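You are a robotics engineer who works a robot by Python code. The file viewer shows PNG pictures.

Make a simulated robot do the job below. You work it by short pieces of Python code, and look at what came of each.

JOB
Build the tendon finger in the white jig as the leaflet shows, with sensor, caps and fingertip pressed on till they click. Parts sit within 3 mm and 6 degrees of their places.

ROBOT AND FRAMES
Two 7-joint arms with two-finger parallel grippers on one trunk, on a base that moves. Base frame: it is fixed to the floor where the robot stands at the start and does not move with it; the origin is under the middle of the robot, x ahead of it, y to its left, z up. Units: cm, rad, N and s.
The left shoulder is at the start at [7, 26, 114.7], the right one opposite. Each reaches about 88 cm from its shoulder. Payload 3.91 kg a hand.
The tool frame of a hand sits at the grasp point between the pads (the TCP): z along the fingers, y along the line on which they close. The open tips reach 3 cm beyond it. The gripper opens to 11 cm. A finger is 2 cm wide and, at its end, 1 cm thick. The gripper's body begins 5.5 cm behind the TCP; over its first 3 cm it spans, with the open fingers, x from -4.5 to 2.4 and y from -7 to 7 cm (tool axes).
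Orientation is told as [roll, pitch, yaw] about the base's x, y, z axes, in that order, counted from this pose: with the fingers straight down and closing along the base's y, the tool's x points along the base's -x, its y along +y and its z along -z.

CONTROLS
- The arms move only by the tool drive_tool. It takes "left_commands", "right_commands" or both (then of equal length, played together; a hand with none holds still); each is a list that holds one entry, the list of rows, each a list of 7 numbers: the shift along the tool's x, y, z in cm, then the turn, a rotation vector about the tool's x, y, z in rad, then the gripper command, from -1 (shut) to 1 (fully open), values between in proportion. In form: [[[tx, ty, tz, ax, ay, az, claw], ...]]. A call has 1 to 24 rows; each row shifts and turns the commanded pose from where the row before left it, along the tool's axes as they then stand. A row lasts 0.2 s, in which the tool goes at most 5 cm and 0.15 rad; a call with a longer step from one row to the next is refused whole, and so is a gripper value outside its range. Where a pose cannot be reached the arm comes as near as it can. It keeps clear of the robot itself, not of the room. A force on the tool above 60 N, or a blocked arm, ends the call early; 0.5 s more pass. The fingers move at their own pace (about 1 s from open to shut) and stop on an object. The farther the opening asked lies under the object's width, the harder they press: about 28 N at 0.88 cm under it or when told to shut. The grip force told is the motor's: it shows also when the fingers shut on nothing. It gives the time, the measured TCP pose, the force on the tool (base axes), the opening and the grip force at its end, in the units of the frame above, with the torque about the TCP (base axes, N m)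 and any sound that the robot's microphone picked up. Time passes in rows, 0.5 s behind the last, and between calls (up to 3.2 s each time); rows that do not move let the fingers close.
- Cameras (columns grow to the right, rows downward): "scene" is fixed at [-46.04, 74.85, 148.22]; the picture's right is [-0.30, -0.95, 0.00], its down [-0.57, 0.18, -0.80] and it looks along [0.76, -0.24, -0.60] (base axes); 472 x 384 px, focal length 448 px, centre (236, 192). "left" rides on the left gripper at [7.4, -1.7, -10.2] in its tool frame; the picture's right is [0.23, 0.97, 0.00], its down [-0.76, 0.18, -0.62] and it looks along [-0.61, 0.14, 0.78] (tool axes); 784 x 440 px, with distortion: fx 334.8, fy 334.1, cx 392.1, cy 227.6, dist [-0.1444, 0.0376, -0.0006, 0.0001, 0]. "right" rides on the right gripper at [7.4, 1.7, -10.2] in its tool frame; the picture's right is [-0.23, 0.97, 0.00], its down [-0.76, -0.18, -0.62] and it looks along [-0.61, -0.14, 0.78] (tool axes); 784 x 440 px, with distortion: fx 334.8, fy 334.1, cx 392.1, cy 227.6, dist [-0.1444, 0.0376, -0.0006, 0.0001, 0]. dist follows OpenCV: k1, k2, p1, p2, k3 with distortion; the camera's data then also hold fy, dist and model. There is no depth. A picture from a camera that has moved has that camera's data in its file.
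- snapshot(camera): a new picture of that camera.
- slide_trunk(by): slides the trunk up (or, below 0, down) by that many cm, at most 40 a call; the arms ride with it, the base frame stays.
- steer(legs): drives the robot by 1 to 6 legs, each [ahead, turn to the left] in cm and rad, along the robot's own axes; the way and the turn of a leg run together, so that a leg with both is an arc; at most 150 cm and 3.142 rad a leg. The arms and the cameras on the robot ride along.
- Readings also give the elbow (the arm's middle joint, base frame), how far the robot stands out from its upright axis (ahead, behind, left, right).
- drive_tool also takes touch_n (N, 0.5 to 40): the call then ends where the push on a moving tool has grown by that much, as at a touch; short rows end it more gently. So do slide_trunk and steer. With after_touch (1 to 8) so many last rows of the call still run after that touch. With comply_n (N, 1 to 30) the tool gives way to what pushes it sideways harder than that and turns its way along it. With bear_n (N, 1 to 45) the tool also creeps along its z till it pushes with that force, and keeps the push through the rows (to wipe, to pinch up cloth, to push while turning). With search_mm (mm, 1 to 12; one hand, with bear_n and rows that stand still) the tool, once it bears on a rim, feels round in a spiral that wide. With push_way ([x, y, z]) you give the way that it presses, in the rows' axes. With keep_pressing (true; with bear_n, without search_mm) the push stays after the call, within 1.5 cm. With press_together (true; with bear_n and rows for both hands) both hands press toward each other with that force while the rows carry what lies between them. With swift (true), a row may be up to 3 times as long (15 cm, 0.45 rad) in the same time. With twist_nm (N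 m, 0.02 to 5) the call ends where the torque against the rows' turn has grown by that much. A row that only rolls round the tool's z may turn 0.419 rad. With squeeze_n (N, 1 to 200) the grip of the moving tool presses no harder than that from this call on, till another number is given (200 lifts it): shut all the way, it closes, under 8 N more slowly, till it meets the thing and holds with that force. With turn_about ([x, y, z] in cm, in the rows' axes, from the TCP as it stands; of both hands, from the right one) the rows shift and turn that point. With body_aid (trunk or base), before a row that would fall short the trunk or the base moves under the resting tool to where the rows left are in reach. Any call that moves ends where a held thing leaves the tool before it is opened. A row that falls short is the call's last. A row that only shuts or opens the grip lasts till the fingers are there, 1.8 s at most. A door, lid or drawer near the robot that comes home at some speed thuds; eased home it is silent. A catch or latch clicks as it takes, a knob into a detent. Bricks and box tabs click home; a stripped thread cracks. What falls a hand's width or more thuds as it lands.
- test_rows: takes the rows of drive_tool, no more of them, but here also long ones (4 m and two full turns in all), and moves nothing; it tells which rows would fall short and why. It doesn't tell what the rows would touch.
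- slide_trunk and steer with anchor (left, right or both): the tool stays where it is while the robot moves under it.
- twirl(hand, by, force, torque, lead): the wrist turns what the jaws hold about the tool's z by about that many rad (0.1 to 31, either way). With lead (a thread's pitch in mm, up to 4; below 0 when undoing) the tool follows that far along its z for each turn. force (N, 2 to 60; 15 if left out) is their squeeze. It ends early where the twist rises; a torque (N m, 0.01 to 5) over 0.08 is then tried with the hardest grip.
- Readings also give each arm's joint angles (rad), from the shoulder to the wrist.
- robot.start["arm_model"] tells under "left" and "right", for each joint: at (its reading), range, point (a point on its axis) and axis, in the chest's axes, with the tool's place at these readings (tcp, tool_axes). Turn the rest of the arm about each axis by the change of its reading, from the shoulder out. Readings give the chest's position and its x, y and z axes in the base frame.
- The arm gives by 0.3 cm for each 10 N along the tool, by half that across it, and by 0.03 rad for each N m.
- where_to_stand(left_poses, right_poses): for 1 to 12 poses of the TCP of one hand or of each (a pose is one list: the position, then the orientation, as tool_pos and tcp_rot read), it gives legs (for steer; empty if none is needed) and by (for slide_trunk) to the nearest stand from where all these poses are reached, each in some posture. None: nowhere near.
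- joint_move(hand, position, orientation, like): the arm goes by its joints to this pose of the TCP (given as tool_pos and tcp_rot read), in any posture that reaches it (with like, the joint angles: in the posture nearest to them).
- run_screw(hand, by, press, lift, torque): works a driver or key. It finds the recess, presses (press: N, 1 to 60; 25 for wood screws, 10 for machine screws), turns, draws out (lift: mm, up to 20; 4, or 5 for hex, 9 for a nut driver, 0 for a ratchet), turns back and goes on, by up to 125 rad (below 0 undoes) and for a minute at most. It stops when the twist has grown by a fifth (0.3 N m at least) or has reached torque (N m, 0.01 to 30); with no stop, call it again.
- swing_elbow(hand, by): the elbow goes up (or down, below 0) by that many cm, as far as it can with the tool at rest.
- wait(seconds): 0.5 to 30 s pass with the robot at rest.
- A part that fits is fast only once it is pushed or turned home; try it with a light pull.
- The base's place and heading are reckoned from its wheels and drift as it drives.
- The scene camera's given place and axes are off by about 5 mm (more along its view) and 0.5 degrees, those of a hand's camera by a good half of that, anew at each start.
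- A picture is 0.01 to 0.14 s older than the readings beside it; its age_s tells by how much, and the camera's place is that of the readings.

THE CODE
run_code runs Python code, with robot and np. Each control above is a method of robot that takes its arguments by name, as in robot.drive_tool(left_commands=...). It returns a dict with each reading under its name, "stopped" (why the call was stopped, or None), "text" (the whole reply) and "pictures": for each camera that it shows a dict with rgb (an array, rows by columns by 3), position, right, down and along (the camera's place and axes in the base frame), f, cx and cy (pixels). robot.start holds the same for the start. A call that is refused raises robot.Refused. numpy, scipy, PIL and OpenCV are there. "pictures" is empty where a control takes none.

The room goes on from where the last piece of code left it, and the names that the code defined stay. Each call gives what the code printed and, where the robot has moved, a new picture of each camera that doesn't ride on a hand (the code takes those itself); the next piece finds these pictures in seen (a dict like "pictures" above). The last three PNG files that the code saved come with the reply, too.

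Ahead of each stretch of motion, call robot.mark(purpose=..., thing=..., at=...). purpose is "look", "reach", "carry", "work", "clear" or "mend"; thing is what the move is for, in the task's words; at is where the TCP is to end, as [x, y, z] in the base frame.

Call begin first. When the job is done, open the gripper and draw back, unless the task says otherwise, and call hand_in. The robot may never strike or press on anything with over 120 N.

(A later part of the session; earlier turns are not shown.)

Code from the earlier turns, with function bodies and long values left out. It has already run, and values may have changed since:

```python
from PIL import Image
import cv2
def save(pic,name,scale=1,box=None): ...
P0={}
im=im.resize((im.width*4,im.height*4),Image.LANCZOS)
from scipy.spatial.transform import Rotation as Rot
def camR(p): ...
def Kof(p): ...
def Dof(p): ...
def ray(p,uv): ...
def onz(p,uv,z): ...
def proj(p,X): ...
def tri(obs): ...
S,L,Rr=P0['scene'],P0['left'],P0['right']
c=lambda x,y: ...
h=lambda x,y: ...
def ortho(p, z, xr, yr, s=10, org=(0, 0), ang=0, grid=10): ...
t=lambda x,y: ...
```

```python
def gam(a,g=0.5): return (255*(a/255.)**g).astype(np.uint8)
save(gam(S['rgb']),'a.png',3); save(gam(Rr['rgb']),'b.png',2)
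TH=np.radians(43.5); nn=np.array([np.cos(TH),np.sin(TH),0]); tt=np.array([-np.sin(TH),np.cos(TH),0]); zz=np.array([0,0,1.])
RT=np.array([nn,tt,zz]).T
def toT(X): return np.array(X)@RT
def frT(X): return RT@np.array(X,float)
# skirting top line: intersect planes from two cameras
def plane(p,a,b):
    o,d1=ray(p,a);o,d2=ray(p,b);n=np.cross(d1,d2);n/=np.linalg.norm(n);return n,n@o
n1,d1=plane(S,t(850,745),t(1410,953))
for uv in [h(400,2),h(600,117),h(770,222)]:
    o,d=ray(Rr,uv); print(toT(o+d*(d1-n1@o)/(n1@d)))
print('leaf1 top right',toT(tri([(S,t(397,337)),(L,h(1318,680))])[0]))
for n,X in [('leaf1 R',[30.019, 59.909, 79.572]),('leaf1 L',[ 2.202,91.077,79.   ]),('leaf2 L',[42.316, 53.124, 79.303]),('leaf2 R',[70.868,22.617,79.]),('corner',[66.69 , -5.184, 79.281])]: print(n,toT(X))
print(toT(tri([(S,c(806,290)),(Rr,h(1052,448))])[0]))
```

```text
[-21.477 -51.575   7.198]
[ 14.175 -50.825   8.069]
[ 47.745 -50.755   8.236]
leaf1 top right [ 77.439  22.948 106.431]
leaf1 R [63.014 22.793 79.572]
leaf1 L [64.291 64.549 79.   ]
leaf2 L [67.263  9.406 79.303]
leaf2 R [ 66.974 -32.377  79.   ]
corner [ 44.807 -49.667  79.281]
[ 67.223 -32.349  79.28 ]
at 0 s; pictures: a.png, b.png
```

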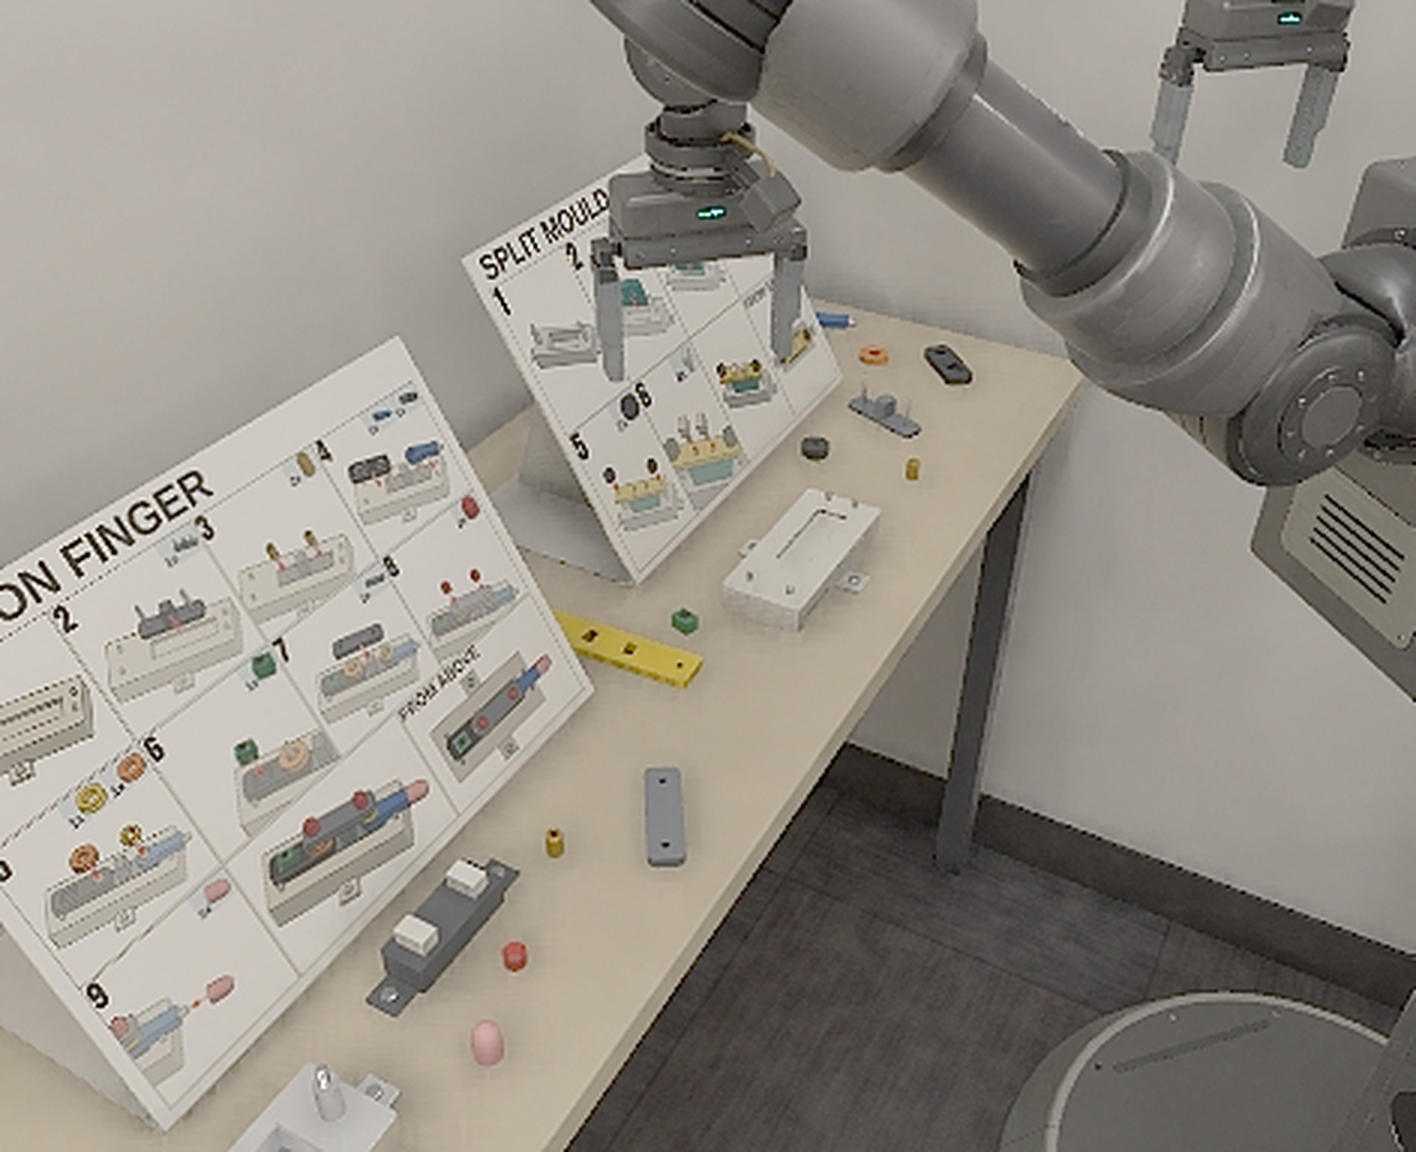

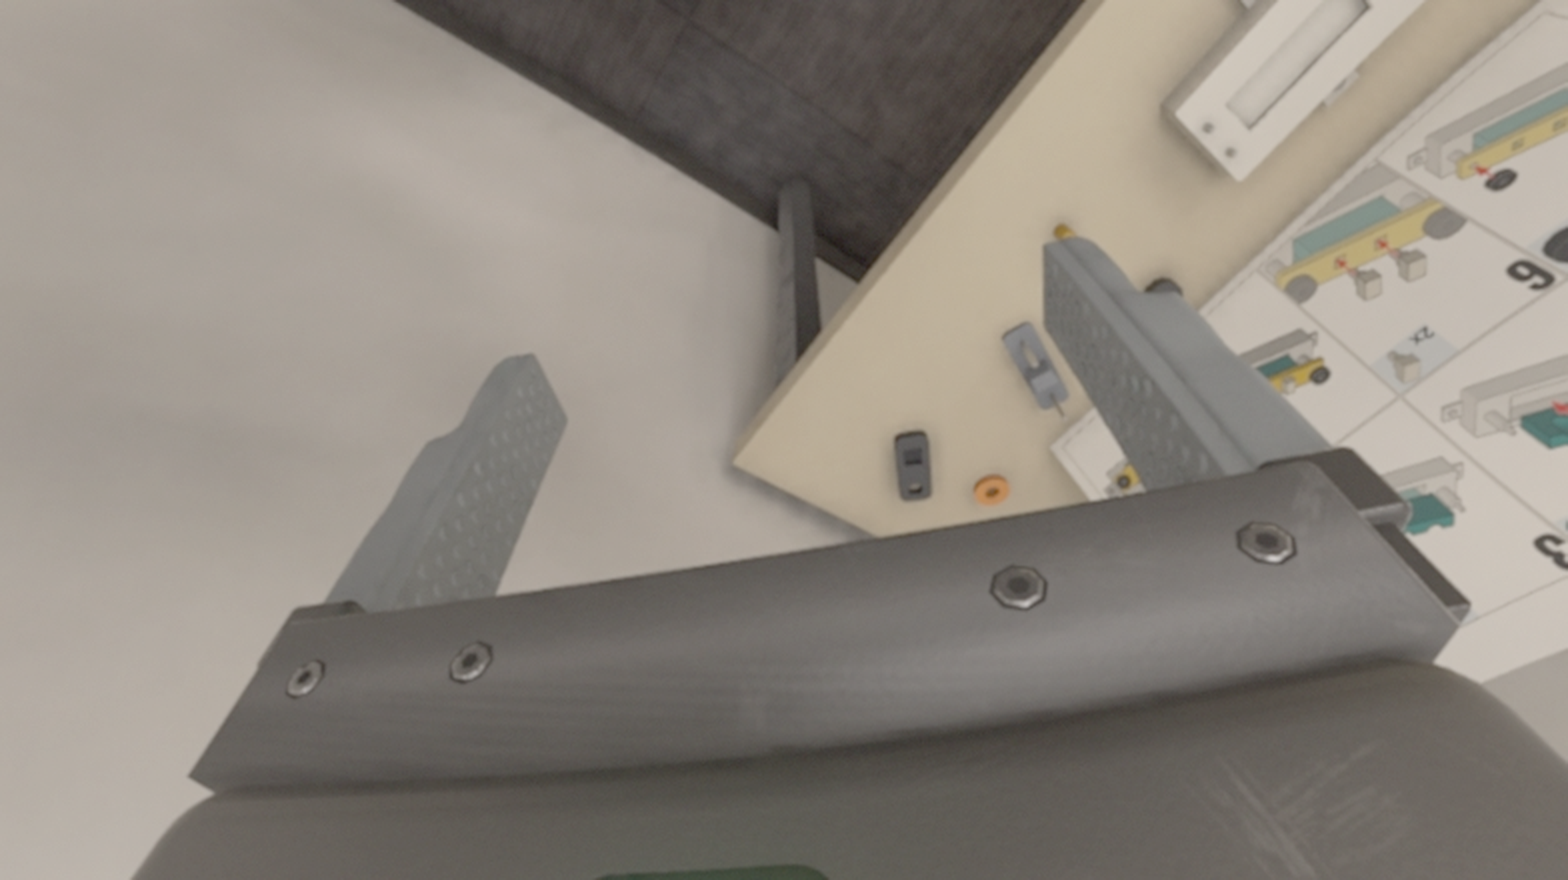

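```python
from scipy.optimize import least_squares
AM=robot.start['arm_model']
def fk(hand,q):
    m=AM[hand]; R=np.eye(3); p=np.zeros(3); pts=[]
    for i in range(7):
        a=np.array(m['axis'][i]); a=a/np.linalg.norm(a); pt=np.array(m['point'][i])
        pts.append(R@pt+p)
        Ri=Rot.from_rotvec(a*(q[i]-m['at'][i])).as_matrix()
        p=p+R@(pt-Ri@pt); R=R@Ri
    return R@np.array(m['tcp'])+p, R@np.array(m['tool_axes']).T, np.array(pts)
R0=np.diag([-1.,1,-1])
def Rz(a): return Rot.from_rotvec([0,0,a]).as_matrix()
def rpy2R(r): return Rot.from_euler('xyz',r).as_matrix()@R0
def R2rpy(R): return Rot.from_matrix(R@R0.T).as_euler('xyz')
def ik(hand,P,R,q0,w=0.02):
    m=AM[hand]; lo,hi=np.array(m['range']).T
    def f(q):
        p,Rq,_=fk(hand,q); return np.r_[p-P,20*Rot.from_matrix(Rq@R.T).as_rotvec(),w*(q-q0)]
    s=least_squares(f,np.clip(q0,lo+.051,hi-.051),bounds=(lo+.05,hi-.05)); return s.x,np.linalg.norm(s.fun[:6])
def evalstand(n0,t0,hd,zc,hand,poses):
    q=np.array(AM[hand]['at']); Rc=Rz(np.radians(hd)); pc=np.array([n0,t0,zc])
    for name,X,yaw in poses:
        P=Rc.T@(np.array(X)-pc); R=Rc.T@Rz(np.radians(yaw))@R0
        q,e=ik(hand,P,R,q); pts=fk(hand,q)[2]@Rc.T+pc
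        print(hand,name,'err %.2f'%e,q,'elbow',pts[3].round(0),'wr',pts[4].round(0))
pr=[('base',(59.7,-26.9,82.5),-23),('jig',(55.9,-1.5,85),-90),('bush',(53.4,-19.5,82),-90),('black',(58,-40,82),-47),('jig',(55.9,-1.5,85),-90),('blue',(74,-43,82),-150),('jig',(55.9,-1.5,85),-90),('sensor',(61,12,82),-90),('top',(52,31,82),-55),('bush2',(56.9,37,82),-90),('tip',(51.5,52,82),-90)]
pl=[('bush2',(56.9,37,82),-90),('jig',(55.9,-1.5,85),-90),('sensor',(61,12,82),-90),('top',(52,31,82),-55),('tip',(51.5,52,82),-90),('far',(55,80,82),-90),('jigend',(55.9,-12,85),-90)]
evalstand(14,0,0,114.7,'right',pr); evalstand(14,0,0,114.7,'left',pl)
```

```text
right base err 0.00 [ 1.977  0.486 -2.511  2.053 -0.763  0.016 -2.913] elbow [ 54. -42. 126.] wr [ 60. -27. 109.]
right jig err 0.00 [ 1.872 -0.054 -2.094  1.916 -0.969  0.113 -1.218] elbow [ 57. -21. 124.] wr [ 55.  -2. 112.]
right bush err 0.00 [ 1.854  0.381 -2.283  2.244 -0.932 -0.14  -1.42 ] elbow [ 56. -38. 123.] wr [ 54. -19. 109.]
right black err 0.00 [ 1.994  0.87  -2.516  2.008 -0.909  0.005 -2.882] elbow [ 46. -54. 123.] wr [ 58. -40. 109.]
right jig err 0.00 [ 1.823 -0.028 -2.025  1.908 -1.057  0.092 -1.239] elbow [ 58. -22. 123.] wr [ 55.  -2. 112.]
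right blue err 0.00 [ 1.765  0.645 -2.312  1.24  -1.018  0.34  -1.461] elbow [ 52. -47. 119.] wr [ 72. -41. 108.]
right jig err 0.00 [ 1.823 -0.028 -2.026  1.908 -1.056  0.093 -1.239] elbow [ 58. -22. 123.] wr [ 55.  -2. 112.]
right sensor err 0.00 [ 1.588 -0.351 -1.861  1.175 -1.302  0.128 -1.6  ] elbow [ 56. -10. 114.] wr [ 60.  12. 109.]
right top err 10.89 [ 1.303 -0.351 -1.553  1.327 -1.177 -0.276 -2.19 ] elbow [ 54. -10. 106.] wr [ 55.  13. 106.]
right bush2 err 14.74 [ 1.263 -0.351 -1.53   1.209 -1.019 -0.318 -1.771] elbow [ 54. -10. 104.] wr [ 57.  13. 104.]
right tip err 24.99 [ 1.005 -0.351 -1.492  1.286 -0.69  -0.51  -2.045] elbow [ 50. -10.  96.] wr [52. 13. 97.]
left bush2 err 0.00 [-1.05   2.467  0.372  2.093 -0.649 -0.01   1.159] elbow [ 49.  49. 127.] wr [ 57.  37. 109.]
left jig err 19.34 [-1.102  2.516  0.913  2.339 -0.523 -0.029  1.595] elbow [ 50.  46. 128.] wr [ 53.  26. 116.]
left sensor err 12.27 [-1.102  2.516  0.741  2.201 -0.569 -0.026  1.417] elbow [ 50.  46. 127.] wr [ 57.  29. 113.]
left top err 0.44 [-1.102  2.516  0.489  2.305 -0.71  -0.172  1.996] elbow [ 50.  47. 127.] wr [ 53.  32. 109.]
left tip err 0.00 [-0.792  2.177 -0.017  2.003 -0.602  0.062  0.72 ] elbow [ 38.  57. 128.] wr [ 51.  52. 109.]
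left far err 1.63 [-1.102  2.109 -0.195  0.998 -0.259  0.747  0.353] elbow [ 39.  59. 121.] wr [ 51.  74. 107.]
left jigend err 27.18 [-1.102  2.516  0.967  2.351 -0.434 -0.028  1.634] elbow [ 50.  46. 128.] wr [ 53.  25. 117.]
at 0 s; pictures: none, as the robot has not moved
```

```python
rng=np.random.default_rng(0)
def ikbest(hand,P,R,n=14):
    m=AM[hand]; lo,hi=np.array(m['range']).T; mid=(lo+hi)/2; hw=(hi-lo)/2; out=[]
    for k in range(n):
        q0=rng.uniform(lo+.1,hi-.1)
        def f(q):
            p,Rq,_=fk(hand,q); return np.r_[p-P,20*Rot.from_matrix(Rq@R.T).as_rotvec(),0.3*((q-mid)/hw)**3]
        s=least_squares(f,q0,bounds=(lo,hi),max_nfev=80)
        e=np.linalg.norm(s.fun[:6])
        if e<0.3 and not any(np.abs(s.x-o).max()<0.3 for o in out): out.append(s.x)
    return out
for zc in [114.7,130]:
  for hand,X,yaw in [('right',(55.9,-1.5,85),-90),('left',(55.9,-1.5,85),-90),('left',(56.9,37,82),-90),('right',(74,-43,82),-150),('right',(58,-40,82),-47)]:
    pc=np.array([14,0,zc])
    for q in ikbest(hand,np.array(X)-pc,Rz(np.radians(yaw))@R0,8):
        print(zc,hand,X,q,'elbow',(fk(hand,q)[2][3]+pc).round(0))
```

```text
114.7 right (55.9, -1.5, 85) [ 1.815 -0.025 -2.015  1.907 -1.069  0.089 -1.242] elbow [ 58. -22. 123.]
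114.7 left (56.9, 37, 82) [ 1.878 -0.238  2.304  2.085  0.858 -0.032  1.42 ] elbow [ 57.  19. 124.]
114.7 left (56.9, 37, 82) [ 1.755  0.947 -2.098  2.069 -1.187 -0.081  1.078] elbow [ 45.  55. 118.]
114.7 right (74, -43, 82) [ 1.708 -0.044  2.155  1.228  1.061  0.316 -0.178] elbow [ 59. -27. 118.]
114.7 right (74, -43, 82) [ 1.685  0.682 -2.109  1.195 -1.163  0.249 -1.553] elbow [ 52. -48. 117.]
114.7 right (58, -40, 82) [ 1.826 -0.199  2.206  2.006  0.941 -0.    -2.475] elbow [ 58. -21. 122.]
130 right (55.9, -1.5, 85) [ 1.4   -0.027 -2.04   1.626 -1.116 -0.195 -1.493] elbow [ 58. -22. 122.]
130 right (55.9, -1.5, 85) [ 0.325 -0.056 -0.85   1.698  0.508 -2.006  1.936] elbow [ 35. -22.  95.]
130 left (55.9, -1.5, 85) [ 1.383 -0.096 -2.015  1.545 -1.14  -0.177  1.646] elbow [ 57.  20. 122.]
130 left (55.9, -1.5, 85) [ 0.324 -0.124 -0.836  1.638  0.41  -1.978 -1.119] elbow [35. 19. 95.]
130 left (56.9, 37, 82) [ 1.459 -0.243  2.276  1.776  0.867 -0.244  1.658] elbow [ 58.  19. 124.]
130 left (56.9, 37, 82) [ 1.206  0.897 -1.83   1.754 -1.065 -0.317  0.804] elbow [ 45.  54. 120.]
130 right (74, -43, 82) [ 0.691  0.145  0.126  0.894  0.848 -1.611  1.581] elbow [ 47. -32. 103.]
130 right (74, -43, 82) [ 1.282  0.559 -1.89   0.789 -1.059  0.142 -1.787] elbow [ 53. -44. 119.]
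130 right (74, -43, 82) [1.299 0.033 1.962 0.755 1.112 0.078 0.187] elbow [ 57. -30. 119.]
130 right (58, -40, 82) [ 0.14   0.142  0.199  1.748  0.316 -1.93   0.305] elbow [ 29. -32.  93.]
130 right (58, -40, 82) [ 1.562  0.776 -2.483  1.726 -0.659 -0.13  -3.002] elbow [ 49. -51. 127.]
130 right (58, -40, 82) [ 0.944  0.941 -1.381  1.647 -1.259 -0.377  3.002] elbow [ 41. -55. 116.]
at 0 s; pictures: none, as the robot has not moved
```

```python
LOG=[]; PICS=[]
def snap(cam,tag=''):
    r=robot.snapshot(camera=cam); p=r['pictures'][cam]; p['cam']=cam; p['tag']=tag
    if cam!='scene':
        src=r if cam+'_tool_pos' in r else ST
        p['tp']=np.array(src[cam+'_tool_pos']); p['tR']=rpy2R(src[cam+'_tcp_rot']); p['gap']=src[cam+'_finger_gap']
    PICS.append(p); p['i']=len(PICS)-1; return p
robot.mark(purpose='reach',thing='parts of the tendon finger',at=list(frT([38.3,6.1,115.5])))
ST=robot.steer(legs=[[0,0.757]]); print(ST['text'])
pl1=snap('left','turned'); pr1=snap('right','turned')
save(gam(pl1['rgb'],.75),'a.png',2); save(gam(pr1['rgb'],.75),'b.png',2)
```

```text
time: 2.6
left_tool_pos: [-9.68, 59.41, 108.02]
left_tcp_rot: [-0.001, 0.0, 0.759]
left_force: [-0.4, -0.2, -0.8]
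left_torque: [-0.03, 0.02, 0.02]
left_finger_gap: 11.02
left_gripper_force: 0.0
left_joint angles: [-0.002, 2.197, 0.131, 2.15, -1.286, 0.579, 2.279]
left_elbow: [-31.5, 48.09, 137.18]
right_tool_pos: [23.62, 30.58, 115.51]
right_tcp_rot: [0.001, -0.001, 0.758]
right_force: [-0.7, -0.3, 0.6]
right_torque: [0.02, -0.01, 0.0]
right_finger_gap: 11.0
right_gripper_force: 0.0
right_joint angles: [2.583, -0.122, -1.902, 1.71, -0.885, 0.92, -2.716]
right_elbow: [32.59, 5.53, 145.79]
trunk travel left (down, up): [-65.7, 28.3]
robot x, y, heading: [0.54, -0.06, 0.76]
stands out: [43.4, 28.4, 64.8, 32.4]
chest position: [0.13, 0.04, 114.73]
chest axes: [[0.7257, 0.688, -0.0004], [-0.688, 0.7257, 0.0002], [0.0004, 0.0002, 1.0]]
at 3 s; pictures: scene, a.png, b.png
```

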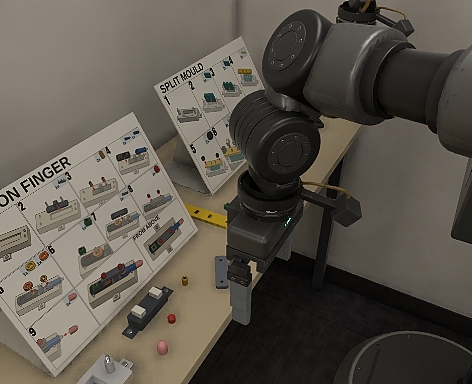

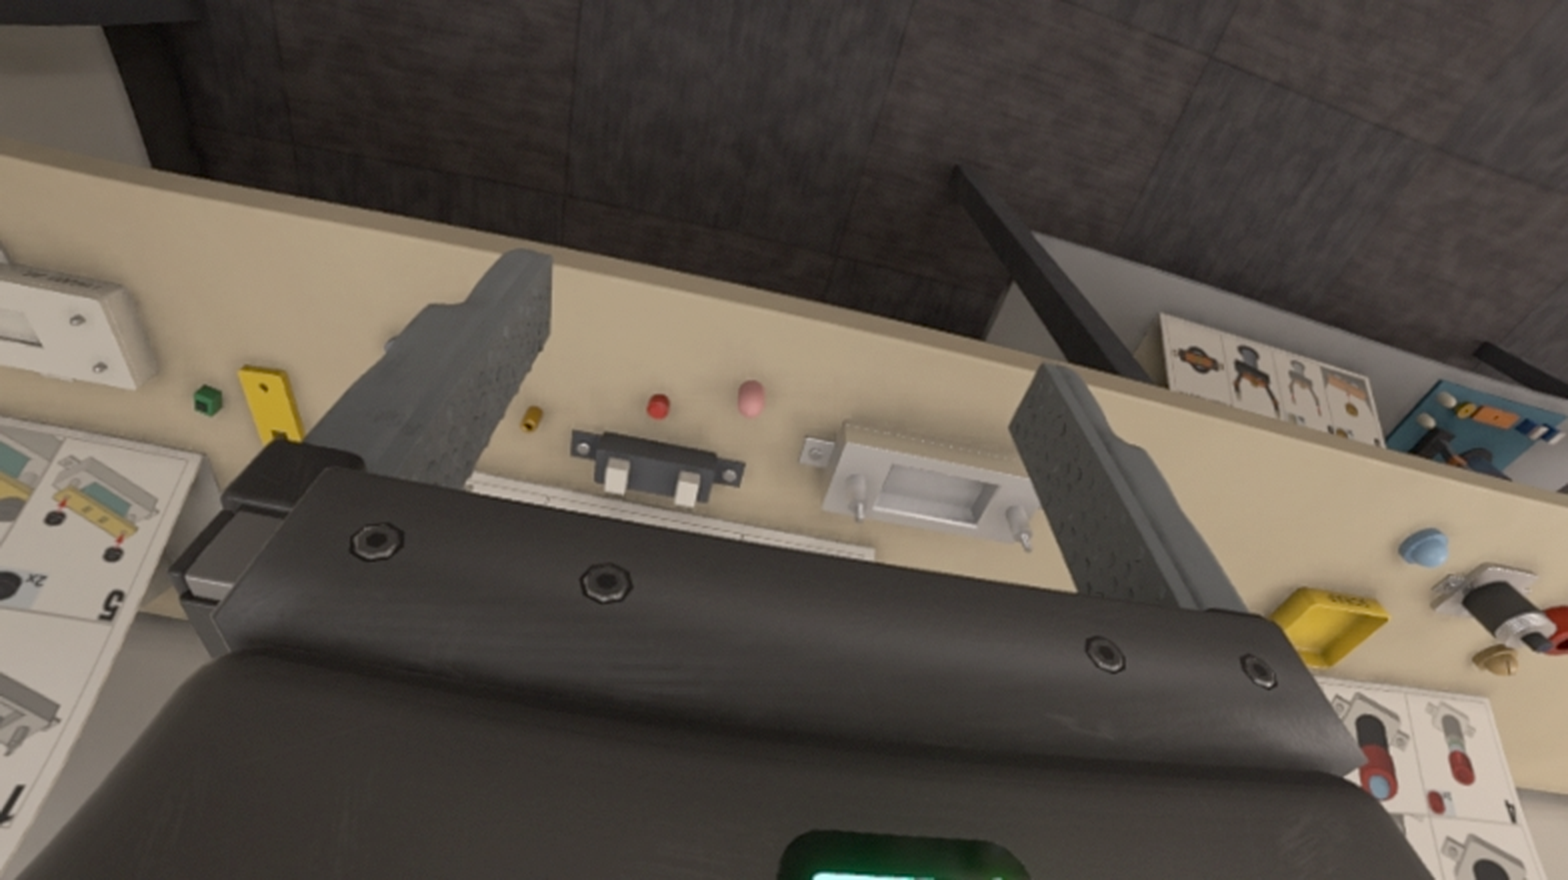

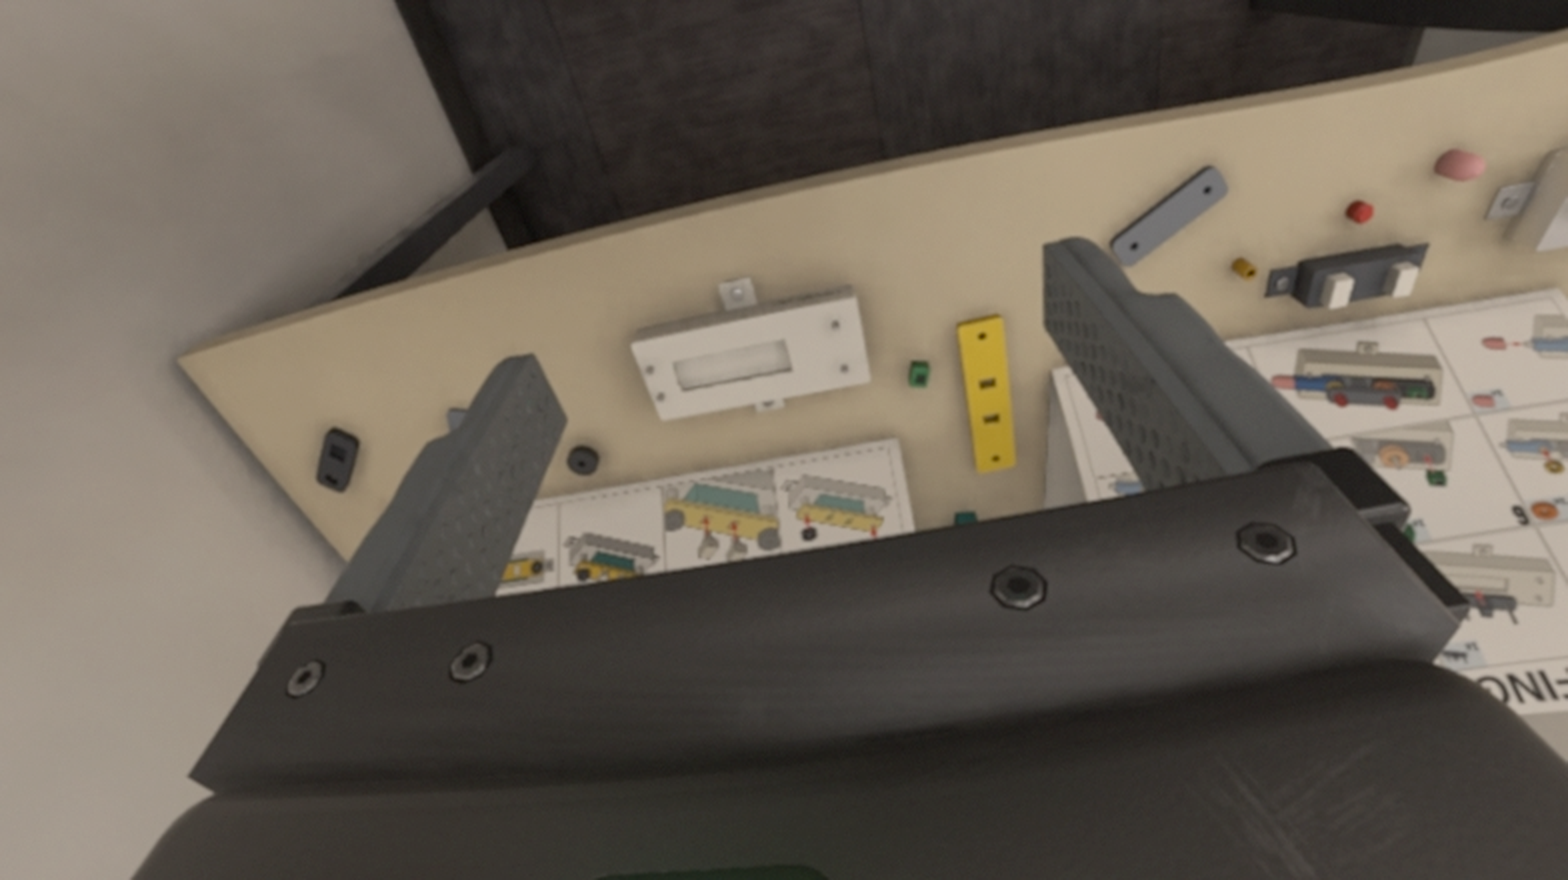

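```python
PICS+= [ ]
def orthoT(p,z,tr,nr,s=8,grid=10):
    # picture: right = -t, up = n ; labels on the top are -t
    return ortho(p,z,(-tr[1],-tr[0]),nr,s,ang=TH-np.pi/2,grid=grid)
ims=[orthoT(p,79,(-55,150),(40,100),7) for p in [pl1,pr1,Rr,L]]
save(gam(np.vstack(ims),.75),'a.png')
```

```text
at 3 s; pictures: a.png
```

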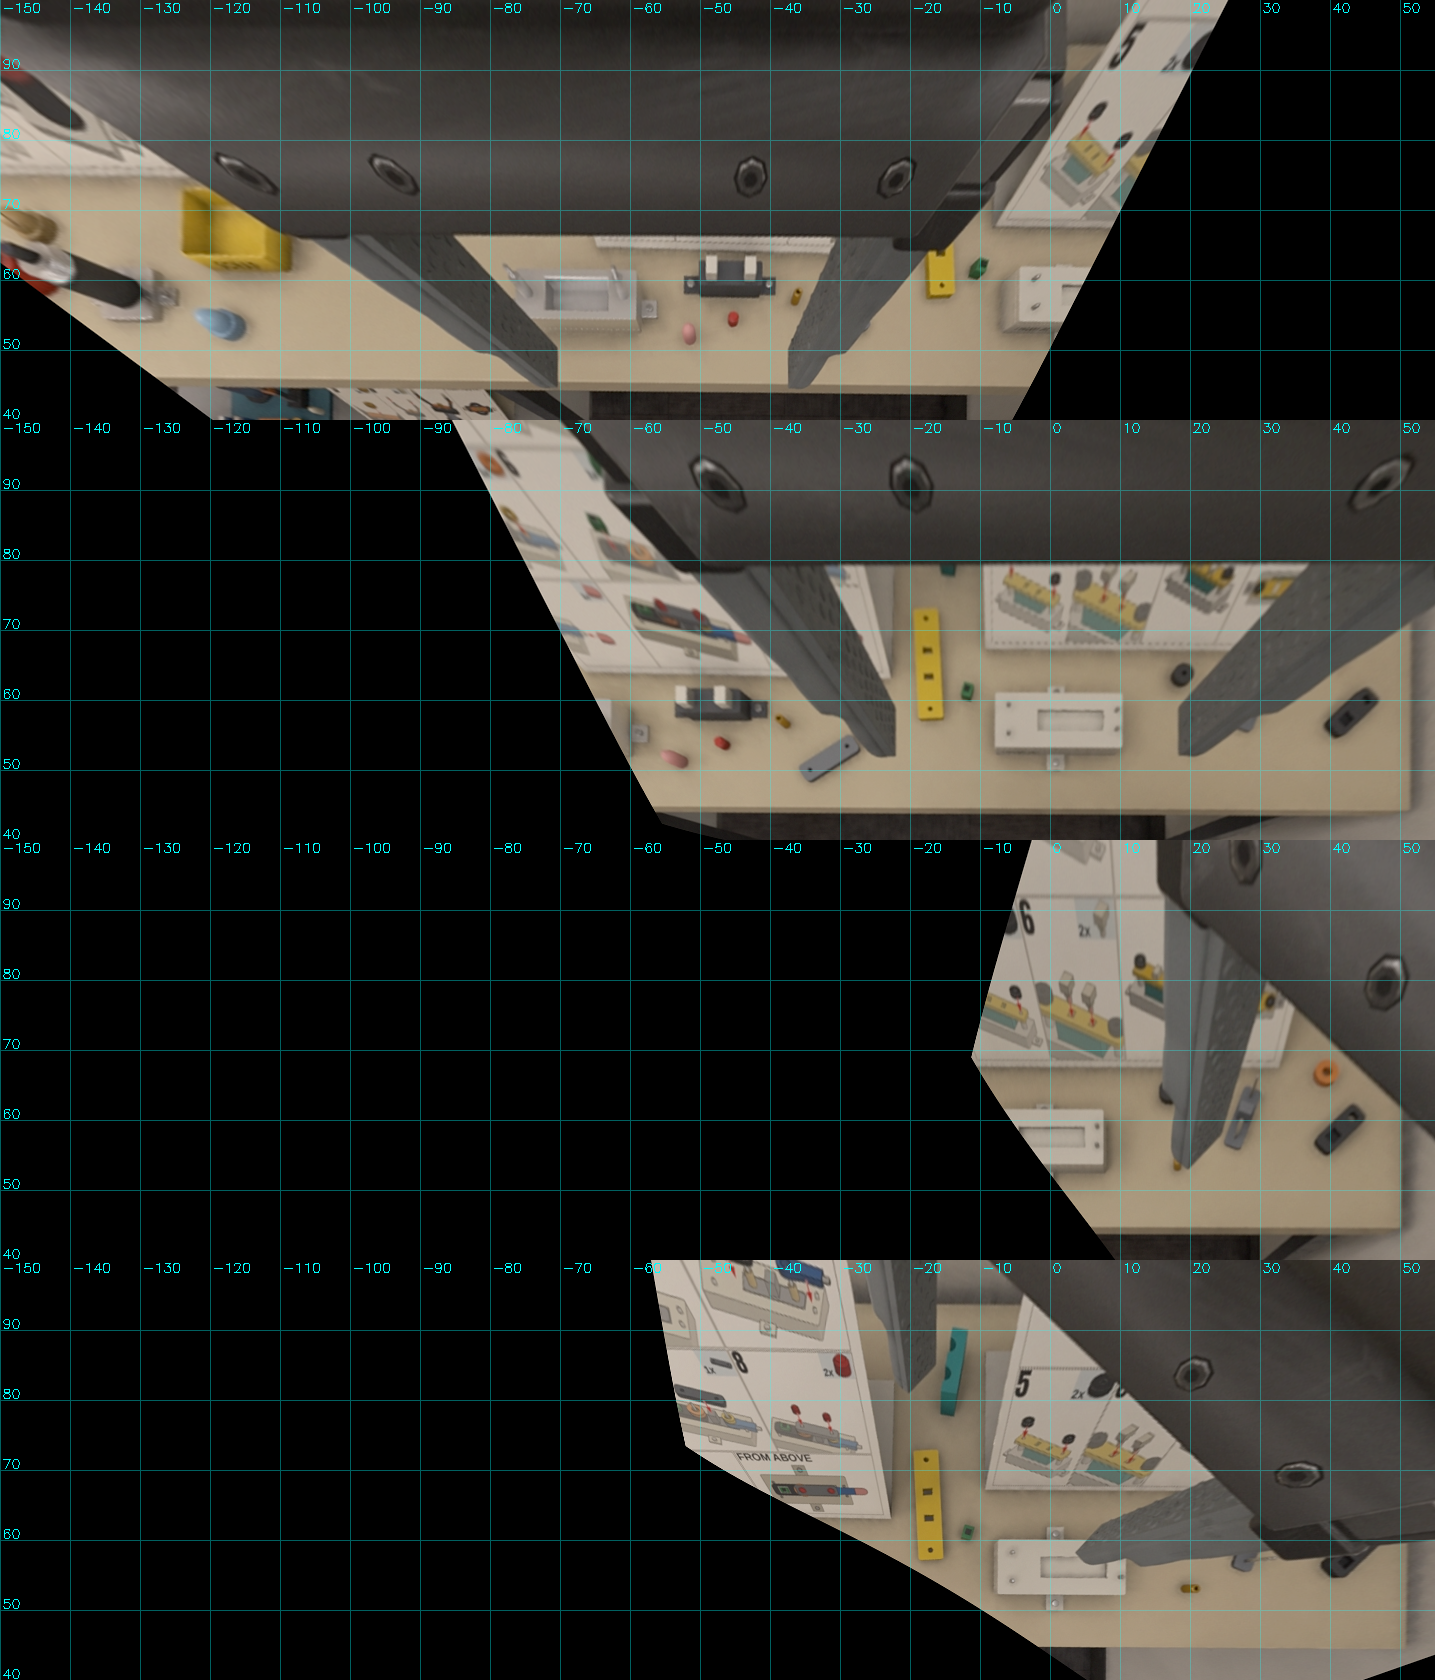

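```python
def ikm(hand,P,R,q0,w=0.3):
    m=AM[hand]; lo,hi=np.array(m['range']).T; mid=(lo+hi)/2; hw=(hi-lo)/2
    def f(q):
        p,Rq,_=fk(hand,q); return np.r_[5*(p-P),100*Rot.from_matrix(Rq@R.T).as_rotvec(),w*((q-mid)/hw)**3]
    s=least_squares(f,np.clip(q0,lo+.011,hi-.011),bounds=(lo+.01,hi-.01),max_nfev=100); return s.x,np.linalg.norm(s.fun[:6])/5
def evalstand(n0,t0,hd,zc,hand,poses):
    q=np.array([0.3,0.2,0,1.5,0,-1.6,0]); Rc=Rz(np.radians(hd)); pc=np.array([n0,t0,zc])
    for name,X,yaw in poses:
        P=Rc.T@(np.array(X)-pc); R=Rc.T@Rz(np.radians(yaw))@R0
        q,e=ikm(hand,P,R,q); pts=fk(hand,q)[2]@Rc.T+pc
        print(hand,name,'err %.2f'%e,q.round(2),'elbow',pts[3].round(0),'wr',pts[4].round(0))
pr=[('baseHi',(56,-26.9,95),-23),('base',(59.7,-26.9,82.5),-23),('jig',(55.9,-1.5,85),-90),('jigHi',(55.9,-1.5,93),-90),('jig+',(55.9,-1.5,85),90),('bush',(53.4,-19.5,82),0),('bushHi',(53.4,-19.5,92),0),('black',(58,-41,82),-47),('blue',(74,-43,82),-150),('corner',(85,-42,82),0),('sensor',(61,12,82),0),('top',(52,31,82),-55)]
pl=[('bush2',(56.9,37,82),0),('jig',(55.9,-1.5,85),-90),('jigHi',(55.9,-5,93),-90),('sensor',(61,12,82),-90),('top',(52,31,82),-55),('tip',(51.5,52,82),0),('far',(70,75,82),0),('jigend',(55.9,-14,85),-90)]
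for n0,zc in [(18,138),(15,143)]:
    print(n0,zc); evalstand(n0,0,0,zc,'right',pr); evalstand(n0,0,0,zc,'left',pl)
```

```text
18 138
right baseHi err 2.22 [-0.06 -0.    0.03  2.15 -0.   -2.    0.37] elbow [ 26. -26. 100.] wr [ 48. -27. 109.]
right base err 0.00 [ 0.04  0.07 -0.17  1.68  0.52 -1.72  0.05] elbow [ 29. -28. 100.] wr [ 53. -24. 100.]
right jig err 0.00 [ 0.19 -0.04 -0.9   1.59  0.61 -1.78  1.86] elbow [ 34. -22. 101.] wr [ 49.  -4. 102.]
right jigHi err 0.38 [ 0.14 -0.11 -0.66  1.83  0.   -2.    2.24] elbow [ 33. -20. 101.] wr [ 50.  -6. 108.]
right jig+ err 0.00 [ 0.16 -0.06 -0.81  1.61  0.38 -1.77 -1.14] elbow [ 33. -22. 101.] wr [ 49.  -5. 102.]
right bush err 0.00 [-0.08  0.12 -0.44  1.82  0.53 -1.71 -0.07] elbow [ 25. -29. 100.] wr [ 46. -19. 100.]
right bushHi err 0.55 [-0.09  0.02 -0.23  2.12  0.   -2.    0.23] elbow [ 25. -26. 100.] wr [ 46. -21. 107.]
right black err 0.00 [ 0.05  0.08  0.24  1.61  0.54 -1.7   0.04] elbow [ 30. -30. 101.] wr [ 53. -36. 100.]
right blue err 0.00 [ 0.61  0.07  0.35  0.83  0.79 -1.37  1.52] elbow [ 49. -30. 109.] wr [ 71. -36. 103.]
right corner err 2.51 [ 0.92  0.21  0.16  0.18  0.   -1.05 -0.26] elbow [ 56. -34. 118.] wr [ 75. -39. 105.]
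right sensor err 0.00 [ 0.53 -0.34 -0.76  0.81 -0.74 -1.37  1.54] elbow [ 45. -11. 109.] wr [ 61.   4. 103.]
right top err 8.92 [ 0.41 -0.39 -1.22  0.98 -0.47 -1.12  2.69] elbow [ 40.  -9. 107.] wr [ 48.  12. 102.]
left bush2 err 0.00 [-0.01  0.07  0.13  1.69  0.56 -1.71 -0.68] elbow [ 28.  29. 100.] wr [ 51.  32. 100.]
left jig err 0.00 [ 0.18 -0.11 -0.84  1.55  0.36 -1.76 -1.08] elbow [ 34.  20. 102.] wr [ 49.   2. 103.]
left jigHi err 0.00 [ 0.3  -0.15 -0.95  1.66  0.39 -1.99 -0.99] elbow [ 38.  18. 103.] wr [ 50.  -1. 109.]
left sensor err 0.00 [ 0.12 -0.03 -0.45  1.55  0.28 -1.68 -1.39] elbow [ 32.  24. 101.] wr [ 53.  13. 100.]
left top err 0.00 [-0.16  0.09 -0.06  1.86  0.57 -1.71 -1.45] elbow [ 22.  29. 100.] wr [ 45.  27. 100.]
left tip err 0.00 [ 0.04  0.1   0.62  1.59  0.49 -1.69 -1.11] elbow [ 29.  31. 101.] wr [ 48.  45. 100.]
left far err 5.56 [ 0.77  0.65  0.56  0.18  0.   -0.98 -0.83] elbow [ 47.  50. 119.] wr [ 61.  65. 106.]
left jigend err 0.00 [ 0.9  -0.39 -1.56  0.83 -1.31 -0.63  1.13] elbow [ 51.   9. 117.] wr [ 60. -12. 110.]
15 143
right baseHi err 0.00 [ 0.05  0.15 -0.2   1.92  0.4  -1.97  0.22] elbow [ 27. -31. 106.] wr [ 49. -26. 111.]
right base err 0.00 [ 0.15  0.06  0.11  1.37 -0.75 -1.51  1.04] elbow [ 31. -29. 106.] wr [ 53. -31. 102.]
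right jig err 0.00 [ 0.18 -0.15 -0.71  1.35  0.49 -1.58  1.8 ] elbow [ 31. -19. 107.] wr [ 48.  -3. 104.]
right jigHi err 0.00 [ 0.26 -0.06 -0.86  1.6   0.58 -1.86  1.86] elbow [ 34. -21. 107.] wr [ 49.  -4. 110.]
right jig+ err 0.00 [ 0.2  -0.12 -0.52  1.34 -0.53 -1.58 -0.51] elbow [ 32. -20. 107.] wr [ 52.  -8. 104.]
right bush err 0.00 [-0.01  0.02 -0.09  1.56 -0.62 -1.53  0.72] elbow [ 25. -27. 105.] wr [ 48. -25. 101.]
right bushHi err 0.00 [ 0.01  0.13 -0.42  1.9   0.41 -1.87  0.03] elbow [ 25. -30. 105.] wr [ 46. -20. 109.]
right black err 0.00 [ 0.14  0.12  0.44  1.33 -0.6  -1.49  0.96] elbow [ 30. -32. 106.] wr [ 50. -42. 102.]
right blue err 0.00 [ 0.76  0.21  0.27  0.29  0.08 -1.07  2.21] elbow [ 50. -35. 118.] wr [ 68. -40. 105.]
right corner err 6.70 [ 0.87  0.19  0.16  0.18  0.   -0.88 -0.25] elbow [ 52. -34. 121.] wr [ 71. -38. 108.]
right sensor err 0.96 [ 0.59 -0.39 -0.79  0.51 -0.4  -1.12  1.22] elbow [ 43. -10. 116.] wr [ 58.   4. 104.]
right top err 10.33 [ 0.45 -0.39 -1.24  0.82 -0.42 -0.95  2.65] elbow [ 38.  -9. 113.] wr [ 47.  11. 105.]
left bush2 err 0.00 [ 0.1   0.1   0.39  1.39 -0.78 -1.5   0.38] elbow [ 29.  31. 106.] wr [ 50.  40. 102.]
left jig err 0.00 [ 0.27 -0.15 -0.57  1.24 -0.69 -1.54 -0.3 ] elbow [ 34.  19. 108.] wr [ 54.   6. 104.]
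left jigHi err 0.00 [ 0.28 -0.2  -0.84  1.45  0.37 -1.8  -1.08] elbow [ 34.  16. 108.] wr [ 49.  -1. 110.]
left sensor err 0.00 [ 0.31  0.02 -0.35  1.18 -0.85 -1.41 -0.4 ] elbow [ 36.  26. 108.] wr [ 58.  19. 102.]
left top err 0.00 [-0.06  0.01  0.29  1.6  -0.67 -1.53 -0.58] elbow [ 23.  27. 105.] wr [ 45.  34. 101.]
left tip err 0.00 [ 0.1   0.2   0.76  1.28 -0.79 -1.46  0.  ] elbow [ 28.  36. 107.] wr [ 44.  52. 102.]
left far err 9.20 [ 0.72  0.59  0.57  0.18  0.   -0.84 -0.8 ] elbow [ 44.  49. 122.] wr [ 57.  62. 108.]
left jigend err 0.00 [ 0.52 -0.38 -0.85  0.73 -0.62 -1.29 -0.07] elbow [ 41.  10. 114.] wr [ 55.  -7. 106.]
at 3 s; pictures: none, as the robot has not moved
```

```python
robot.mark(purpose='reach',thing='parts of the tendon finger',at=list(frT([57.3,6.1,141.5])))
ST=robot.slide_trunk(by=26); print(ST['stopped'])
pl2=snap('left','up'); pr2=snap('right','up')
ST=robot.steer(legs=[[19,0]]); print(ST['text'])
pl3=snap('left','stand'); pr3=snap('right','stand')
save(gam(pl3['rgb'],.75),'a.png',2); save(gam(pr3['rgb'],.75),'b.png',2)
ims=[orthoT(p,79,(-55,150),(40,100),7) for p in [pl2,pl3,pr2,pr3]]
save(gam(np.vstack(ims),.75),'c.png')
```

```text
None
time: 8.4
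left_tool_pos: [3.63, 72.17, 133.99]
left_tcp_rot: [0.001, 0.001, 0.76]
left_force: [0.4, -0.4, 0.9]
left_torque: [0.01, -0.02, 0.0]
left_finger_gap: 11.02
left_gripper_force: 0.1
left_joint angles: [-0.002, 2.199, 0.127, 2.15, -1.283, 0.579, 2.279]
left_elbow: [-17.56, 60.61, 163.48]
right_tool_pos: [37.0, 43.36, 141.34]
right_tcp_rot: [0.0, 0.001, 0.758]
right_force: [0.0, -0.5, -0.2]
right_torque: [0.03, -0.02, -0.02]
right_finger_gap: 11.0
right_gripper_force: 0.1
right_joint angles: [2.583, -0.122, -1.904, 1.71, -0.883, 0.92, -2.716]
right_elbow: [46.27, 18.23, 171.77]
trunk travel left (down, up): [-91.7, 2.3]
robot x, y, heading: [12.93, 12.65, 0.76]
stands out: [43.5, 28.4, 64.8, 32.3]
chest position: [13.36, 12.73, 140.64]
chest axes: [[0.7258, 0.6879, -0.0008], [-0.6879, 0.7258, -0.0004], [0.0003, 0.0008, 1.0]]
at 8 s; pictures: scene, a.png, b.png, c.png
```

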